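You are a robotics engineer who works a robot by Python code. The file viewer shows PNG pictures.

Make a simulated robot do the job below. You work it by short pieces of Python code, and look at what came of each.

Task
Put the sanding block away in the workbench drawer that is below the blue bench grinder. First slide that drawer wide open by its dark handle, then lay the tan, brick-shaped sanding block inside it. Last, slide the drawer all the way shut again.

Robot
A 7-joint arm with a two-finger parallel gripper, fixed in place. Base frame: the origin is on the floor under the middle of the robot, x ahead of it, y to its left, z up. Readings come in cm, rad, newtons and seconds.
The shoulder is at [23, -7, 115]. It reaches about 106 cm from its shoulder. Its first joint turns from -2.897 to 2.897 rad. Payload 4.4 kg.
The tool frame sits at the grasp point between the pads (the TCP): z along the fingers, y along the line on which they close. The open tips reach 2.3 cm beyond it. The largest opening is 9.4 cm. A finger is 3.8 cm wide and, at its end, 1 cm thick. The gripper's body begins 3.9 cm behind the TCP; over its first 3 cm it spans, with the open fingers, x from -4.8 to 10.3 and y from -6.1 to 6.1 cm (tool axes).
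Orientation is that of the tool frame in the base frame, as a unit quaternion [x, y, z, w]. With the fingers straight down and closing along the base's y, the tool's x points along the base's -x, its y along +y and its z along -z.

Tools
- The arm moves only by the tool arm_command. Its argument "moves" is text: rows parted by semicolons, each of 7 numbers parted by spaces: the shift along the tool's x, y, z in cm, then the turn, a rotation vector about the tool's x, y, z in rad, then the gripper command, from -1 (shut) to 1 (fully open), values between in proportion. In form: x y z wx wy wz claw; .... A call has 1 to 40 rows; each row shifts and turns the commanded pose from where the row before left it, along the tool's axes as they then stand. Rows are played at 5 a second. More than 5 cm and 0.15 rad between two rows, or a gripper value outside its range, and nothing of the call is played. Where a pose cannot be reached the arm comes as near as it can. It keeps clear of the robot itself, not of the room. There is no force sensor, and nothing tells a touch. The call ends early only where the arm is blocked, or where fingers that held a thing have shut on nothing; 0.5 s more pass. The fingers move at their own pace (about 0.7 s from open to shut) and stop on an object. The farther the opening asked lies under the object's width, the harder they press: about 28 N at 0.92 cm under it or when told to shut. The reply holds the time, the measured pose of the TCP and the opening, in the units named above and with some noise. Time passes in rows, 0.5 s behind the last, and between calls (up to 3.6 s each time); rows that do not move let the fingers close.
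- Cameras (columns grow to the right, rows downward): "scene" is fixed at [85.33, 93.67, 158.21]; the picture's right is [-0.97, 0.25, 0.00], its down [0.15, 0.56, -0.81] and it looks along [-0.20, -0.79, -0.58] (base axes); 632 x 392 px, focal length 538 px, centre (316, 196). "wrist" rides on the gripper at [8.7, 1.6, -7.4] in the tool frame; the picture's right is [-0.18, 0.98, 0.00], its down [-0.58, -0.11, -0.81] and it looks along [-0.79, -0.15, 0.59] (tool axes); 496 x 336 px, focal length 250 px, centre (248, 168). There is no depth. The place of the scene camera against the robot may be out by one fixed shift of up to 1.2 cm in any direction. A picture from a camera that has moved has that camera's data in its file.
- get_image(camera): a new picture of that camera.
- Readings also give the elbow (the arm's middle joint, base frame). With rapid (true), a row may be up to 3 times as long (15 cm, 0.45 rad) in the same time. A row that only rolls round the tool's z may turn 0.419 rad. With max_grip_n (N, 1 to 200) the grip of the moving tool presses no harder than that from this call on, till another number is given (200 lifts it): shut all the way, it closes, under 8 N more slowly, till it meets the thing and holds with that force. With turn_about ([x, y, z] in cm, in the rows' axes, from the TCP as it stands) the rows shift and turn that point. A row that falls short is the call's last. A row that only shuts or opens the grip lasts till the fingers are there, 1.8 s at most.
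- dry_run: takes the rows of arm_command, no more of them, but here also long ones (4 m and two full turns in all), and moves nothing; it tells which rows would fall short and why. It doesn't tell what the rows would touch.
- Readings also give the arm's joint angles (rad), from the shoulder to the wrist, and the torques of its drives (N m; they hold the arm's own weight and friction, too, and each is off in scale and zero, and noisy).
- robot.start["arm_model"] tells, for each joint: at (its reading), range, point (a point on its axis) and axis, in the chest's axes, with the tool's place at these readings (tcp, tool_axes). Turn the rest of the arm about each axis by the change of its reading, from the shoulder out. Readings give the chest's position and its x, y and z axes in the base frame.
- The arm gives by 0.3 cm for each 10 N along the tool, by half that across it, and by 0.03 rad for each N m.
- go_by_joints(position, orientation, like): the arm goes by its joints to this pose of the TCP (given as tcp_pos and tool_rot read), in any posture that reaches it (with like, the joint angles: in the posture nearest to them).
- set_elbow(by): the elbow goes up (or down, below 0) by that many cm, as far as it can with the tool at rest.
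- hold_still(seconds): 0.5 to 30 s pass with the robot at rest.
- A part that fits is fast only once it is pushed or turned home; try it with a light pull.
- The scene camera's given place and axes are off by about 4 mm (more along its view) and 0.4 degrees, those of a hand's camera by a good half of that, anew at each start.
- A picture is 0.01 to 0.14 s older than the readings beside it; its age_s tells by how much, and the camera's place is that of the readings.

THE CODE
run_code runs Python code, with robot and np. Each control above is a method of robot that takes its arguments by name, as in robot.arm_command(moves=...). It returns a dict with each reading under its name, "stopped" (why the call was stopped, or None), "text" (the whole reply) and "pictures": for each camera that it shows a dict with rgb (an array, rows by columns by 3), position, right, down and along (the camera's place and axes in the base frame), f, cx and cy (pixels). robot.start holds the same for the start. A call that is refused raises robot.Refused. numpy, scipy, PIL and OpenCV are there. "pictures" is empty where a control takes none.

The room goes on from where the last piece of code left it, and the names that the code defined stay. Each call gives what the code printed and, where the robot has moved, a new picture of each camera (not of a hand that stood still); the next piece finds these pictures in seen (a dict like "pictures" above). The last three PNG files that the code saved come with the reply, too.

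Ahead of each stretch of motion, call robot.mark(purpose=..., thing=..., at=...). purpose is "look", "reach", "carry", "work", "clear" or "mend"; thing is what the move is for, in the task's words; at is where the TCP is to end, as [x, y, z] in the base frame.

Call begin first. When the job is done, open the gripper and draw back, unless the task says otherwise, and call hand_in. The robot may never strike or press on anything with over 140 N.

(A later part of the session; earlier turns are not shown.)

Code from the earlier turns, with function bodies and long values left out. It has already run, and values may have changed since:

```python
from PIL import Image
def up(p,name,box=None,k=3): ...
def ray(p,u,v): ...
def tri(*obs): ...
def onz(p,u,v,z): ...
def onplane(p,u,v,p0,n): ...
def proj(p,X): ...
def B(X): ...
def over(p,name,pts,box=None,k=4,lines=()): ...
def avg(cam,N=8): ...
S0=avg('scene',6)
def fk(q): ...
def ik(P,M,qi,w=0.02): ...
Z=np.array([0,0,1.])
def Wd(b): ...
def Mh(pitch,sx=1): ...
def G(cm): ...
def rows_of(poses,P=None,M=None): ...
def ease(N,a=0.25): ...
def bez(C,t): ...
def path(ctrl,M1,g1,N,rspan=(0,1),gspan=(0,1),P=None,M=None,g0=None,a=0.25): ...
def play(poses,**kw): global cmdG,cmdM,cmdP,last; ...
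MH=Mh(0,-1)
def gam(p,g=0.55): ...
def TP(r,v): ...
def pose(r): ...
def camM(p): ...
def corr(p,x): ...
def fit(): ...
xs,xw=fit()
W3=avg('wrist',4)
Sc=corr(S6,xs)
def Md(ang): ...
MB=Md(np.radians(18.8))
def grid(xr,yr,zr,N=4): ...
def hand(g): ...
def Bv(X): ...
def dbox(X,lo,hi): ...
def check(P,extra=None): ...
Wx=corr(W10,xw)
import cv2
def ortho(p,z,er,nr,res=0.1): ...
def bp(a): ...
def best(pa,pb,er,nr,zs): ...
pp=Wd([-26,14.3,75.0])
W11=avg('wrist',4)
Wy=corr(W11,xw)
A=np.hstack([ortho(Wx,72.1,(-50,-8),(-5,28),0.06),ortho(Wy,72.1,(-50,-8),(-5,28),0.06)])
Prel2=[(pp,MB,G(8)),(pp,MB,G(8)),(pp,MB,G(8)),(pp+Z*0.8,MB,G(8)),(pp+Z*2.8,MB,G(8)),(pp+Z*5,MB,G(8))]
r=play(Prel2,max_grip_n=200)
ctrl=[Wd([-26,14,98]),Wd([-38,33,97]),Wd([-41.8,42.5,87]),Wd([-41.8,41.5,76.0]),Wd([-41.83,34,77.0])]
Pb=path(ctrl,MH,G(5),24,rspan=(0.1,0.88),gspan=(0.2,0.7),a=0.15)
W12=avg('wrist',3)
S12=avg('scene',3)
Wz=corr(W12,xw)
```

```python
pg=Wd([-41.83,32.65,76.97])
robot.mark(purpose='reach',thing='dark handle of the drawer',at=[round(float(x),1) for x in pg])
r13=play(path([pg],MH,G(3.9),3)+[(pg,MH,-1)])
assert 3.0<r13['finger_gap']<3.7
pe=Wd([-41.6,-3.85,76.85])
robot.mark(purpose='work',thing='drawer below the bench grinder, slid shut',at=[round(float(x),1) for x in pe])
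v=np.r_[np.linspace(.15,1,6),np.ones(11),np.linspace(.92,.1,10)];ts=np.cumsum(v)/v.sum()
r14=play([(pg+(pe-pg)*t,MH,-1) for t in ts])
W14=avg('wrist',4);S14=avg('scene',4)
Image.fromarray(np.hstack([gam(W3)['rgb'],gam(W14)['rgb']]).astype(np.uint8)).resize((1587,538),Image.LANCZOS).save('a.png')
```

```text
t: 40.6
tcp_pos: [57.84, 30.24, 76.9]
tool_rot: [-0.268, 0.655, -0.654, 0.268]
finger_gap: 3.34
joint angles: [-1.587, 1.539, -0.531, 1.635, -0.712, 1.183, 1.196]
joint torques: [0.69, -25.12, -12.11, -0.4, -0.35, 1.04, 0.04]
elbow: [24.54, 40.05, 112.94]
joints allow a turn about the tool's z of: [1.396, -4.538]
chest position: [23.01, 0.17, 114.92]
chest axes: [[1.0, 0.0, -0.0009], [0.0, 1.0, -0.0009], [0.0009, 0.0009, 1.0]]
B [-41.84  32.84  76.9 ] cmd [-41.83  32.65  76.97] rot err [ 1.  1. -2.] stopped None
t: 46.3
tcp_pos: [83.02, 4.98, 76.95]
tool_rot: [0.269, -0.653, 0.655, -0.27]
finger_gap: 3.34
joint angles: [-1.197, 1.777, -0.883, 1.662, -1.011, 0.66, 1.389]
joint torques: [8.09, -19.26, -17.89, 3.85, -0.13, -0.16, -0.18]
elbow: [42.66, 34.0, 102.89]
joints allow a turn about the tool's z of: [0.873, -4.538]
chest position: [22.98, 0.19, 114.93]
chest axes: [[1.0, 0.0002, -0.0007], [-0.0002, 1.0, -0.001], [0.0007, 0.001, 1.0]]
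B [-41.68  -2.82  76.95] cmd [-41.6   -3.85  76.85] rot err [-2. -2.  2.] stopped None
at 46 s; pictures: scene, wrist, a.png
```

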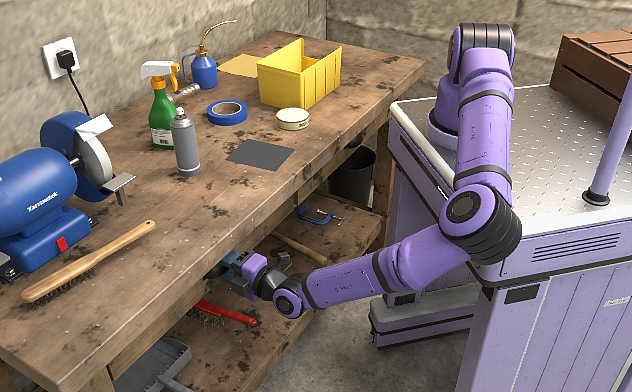

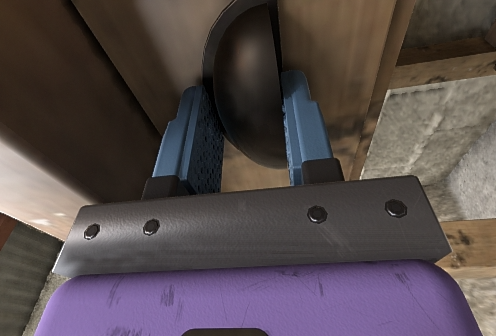

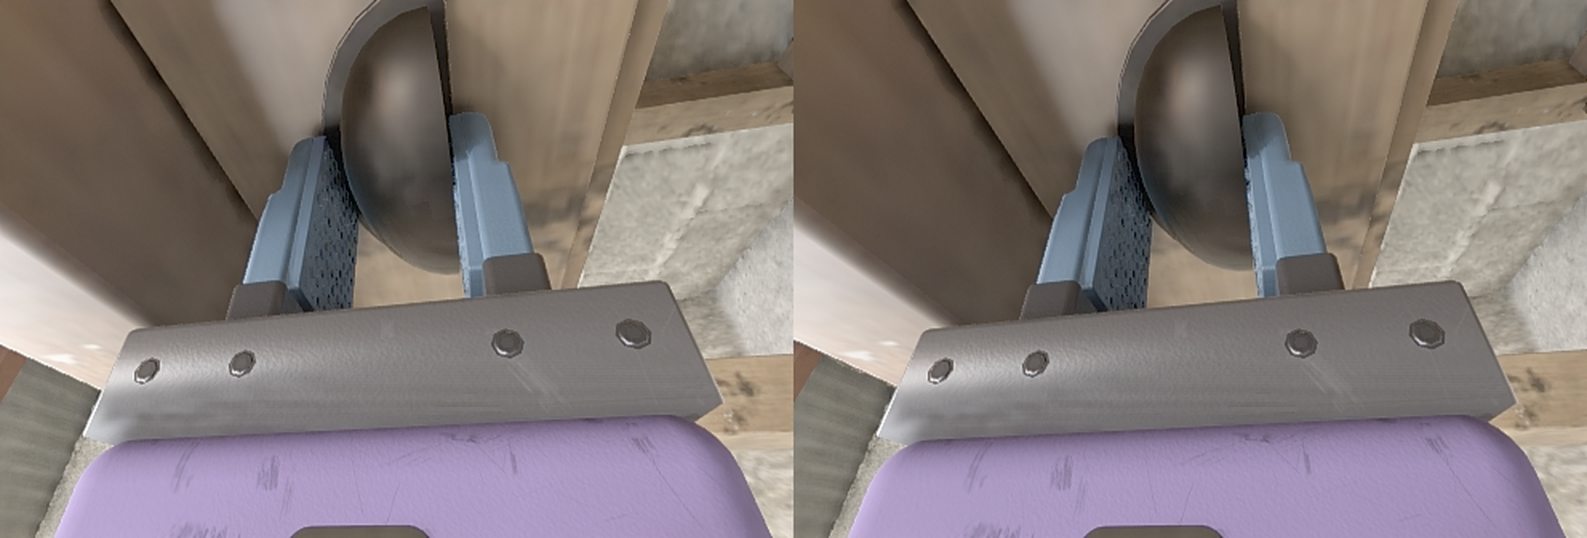

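```python
S14=avg('scene',6)
def shift(a,b,box):
    x0,y0,x1,y1=box;A=np.asarray(a['rgb'],np.float32).mean(2);Bm=np.asarray(b['rgb'],np.float32).mean(2)
    w=np.array([[1,0,x0],[0,1,y0]],np.float32)
    cc,w=cv2.findTransformECC(A[y0:y1,x0:x1].copy(),Bm,w,cv2.MOTION_TRANSLATION,(3,100,1e-5),None,1);return round(cc,3),w[:,2]-[x0,y0]
print('drawer L corner',shift(S0,S14,(106,368,124,386)),'handle ear',shift(S0,S14,(200,276,212,294)),'R end',shift(S0,S14,(288,196,300,212)),'bench ref',shift(S0,S14,(70,315,110,355)))
print('px per cm',proj(Sc,Wd([-11,-4.6,71]))-proj(Sc,Wd([-11,-5.6,71])))
ims=[np.asarray(p['rgb'])[345:392,90:160] for p in(S0,S14)];ims2=[np.asarray(p['rgb'])[178:225,260:330] for p in(S0,S14)]
Image.fromarray(np.vstack([np.hstack(ims),np.hstack(ims2)]).astype(np.uint8)).resize((1400,940),Image.LANCZOS).save('a.png')
```

```text
drawer L corner (0.986, array([-0.  , -0.08])) handle ear (0.99, array([ 0.02, -0.03])) R end (0.972, array([0.08, 0.06])) bench ref (0.997, array([-0.03, -0.01]))
px per cm [3.73 2.36]
at 46 s; pictures: a.png
```

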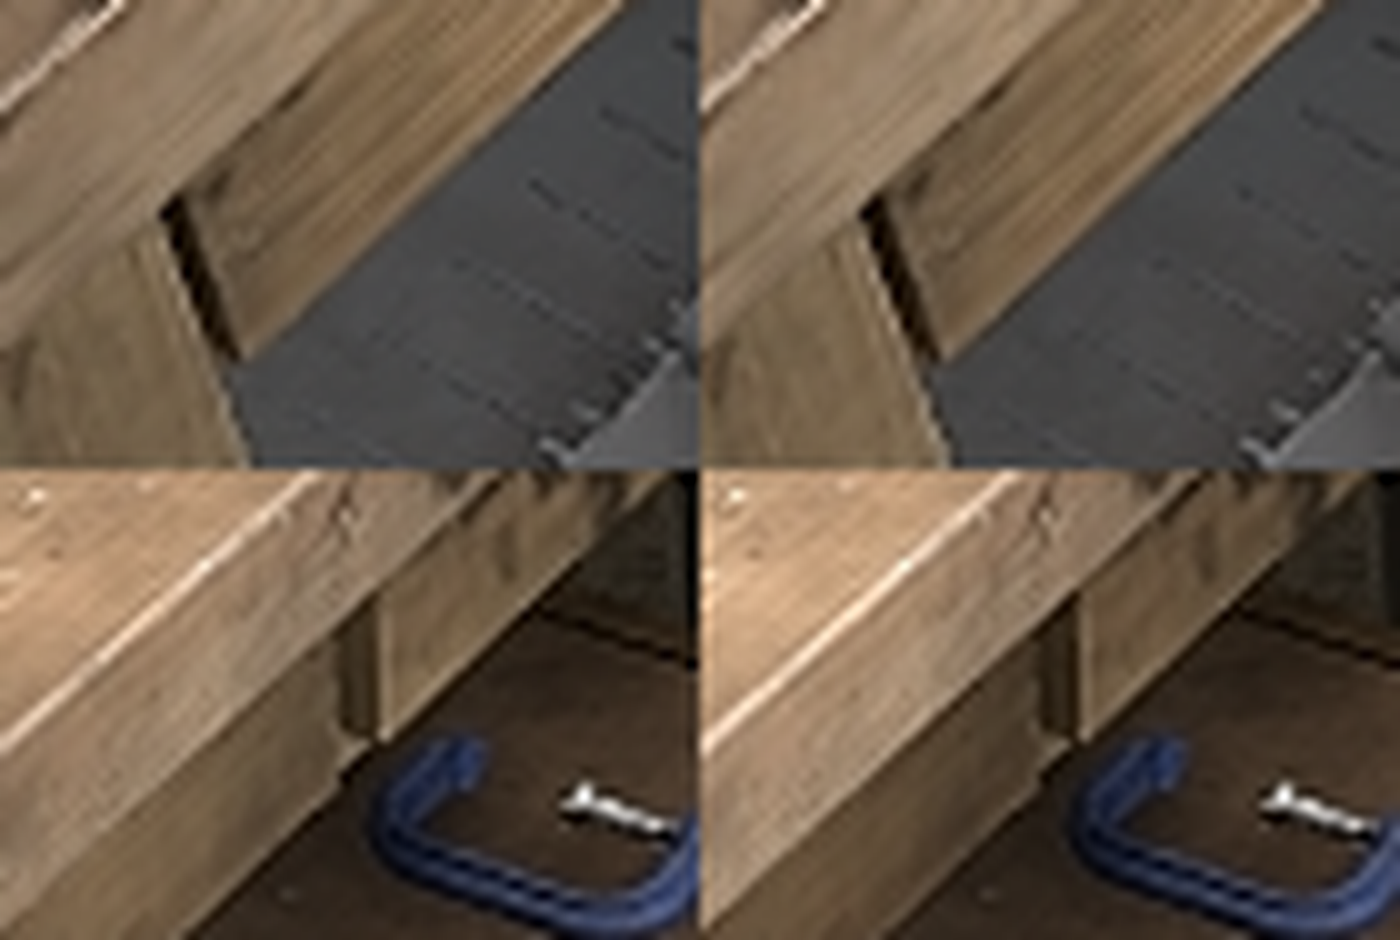

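```python
pr=Wd([-41.6,-3.05,76.87]);pf=Wd([-41.6,15,82])
Pr=[(pr,MH,G(5)),(pr,MH,G(5)),(pr,MH,G(5))]
Pr+=path([Wd([-41.6,4,76.87]),Wd([-41.6,10,76.87]),pf],MH,1.0,10,gspan=(0.35,0.9),P=pr,M=MH,g0=G(5))
robot.mark(purpose='clear',thing='dark handle of the drawer',at=[round(float(x),1) for x in pf])
r15=play(Pr)
S15=avg('scene',6)
print('drawer L corner',shift(S0,S15,(106,368,124,386)),'handle',shift(S0,S15,(200,255,238,290)))
Image.fromarray(np.vstack([S0['rgb'][:,:460],S15['rgb'][:,:460]]).astype(np.uint8)).resize((920,1568),Image.LANCZOS).save('a.png')
```

```text
t: 49.8
tcp_pos: [70.46, 17.56, 81.86]
tool_rot: [-0.269, 0.654, -0.654, 0.269]
finger_gap: 9.4
joint angles: [-1.456, 1.555, -0.735, 1.82, -0.885, 0.855, 1.274]
joint torques: [0.48, -23.64, -14.66, 1.34, -0.24, 1.2, 0.13]
elbow: [31.23, 39.06, 112.71]
joints allow a turn about the tool's z of: [2.269, -4.538]
chest position: [23.04, 0.16, 114.91]
chest axes: [[1.0, 0.0001, -0.0011], [-0.0001, 1.0, -0.0007], [0.0011, 0.0007, 1.0]]
B [-41.77  14.95  81.86] cmd [-41.6  15.   82. ] rot err [ 0. -0.  1.] stopped None
drawer L corner (0.987, array([-0.  , -0.09])) handle (0.997, array([0.03, 0.02]))
at 50 s; pictures: scene, wrist, a.png
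```

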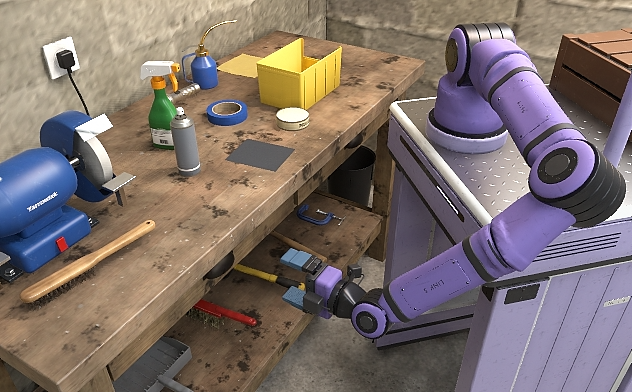

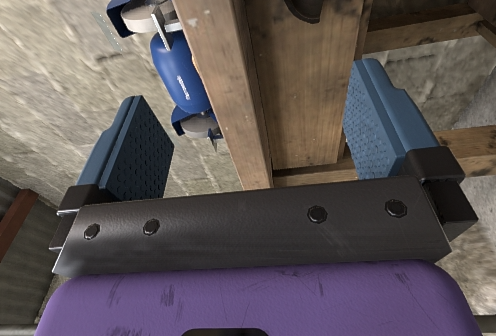

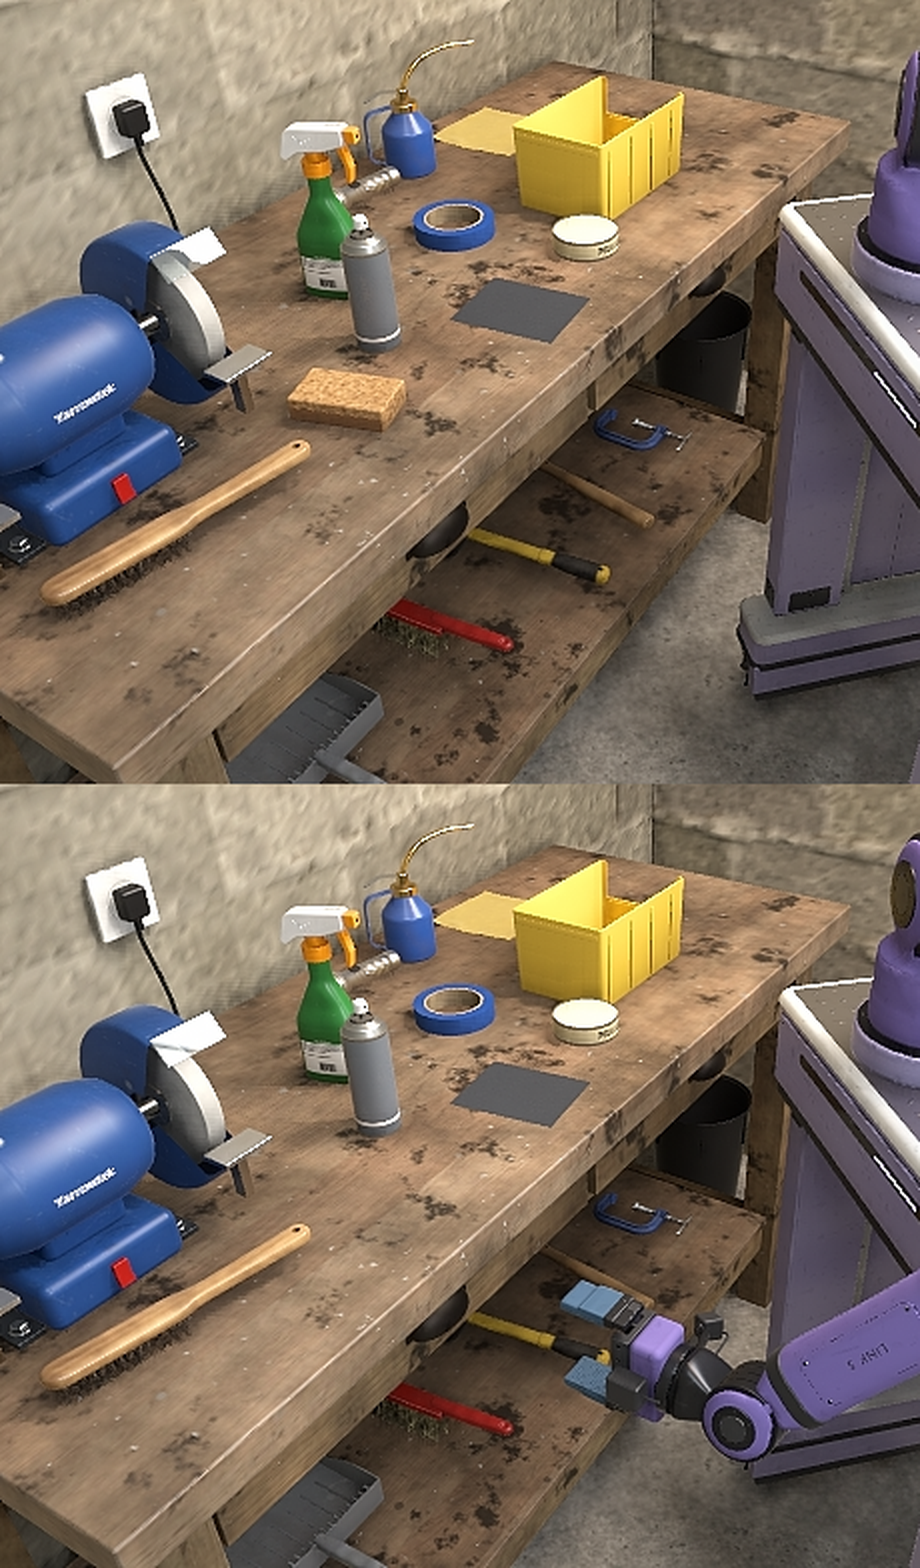

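Request:
hand_in()

```text
Handed in.
```

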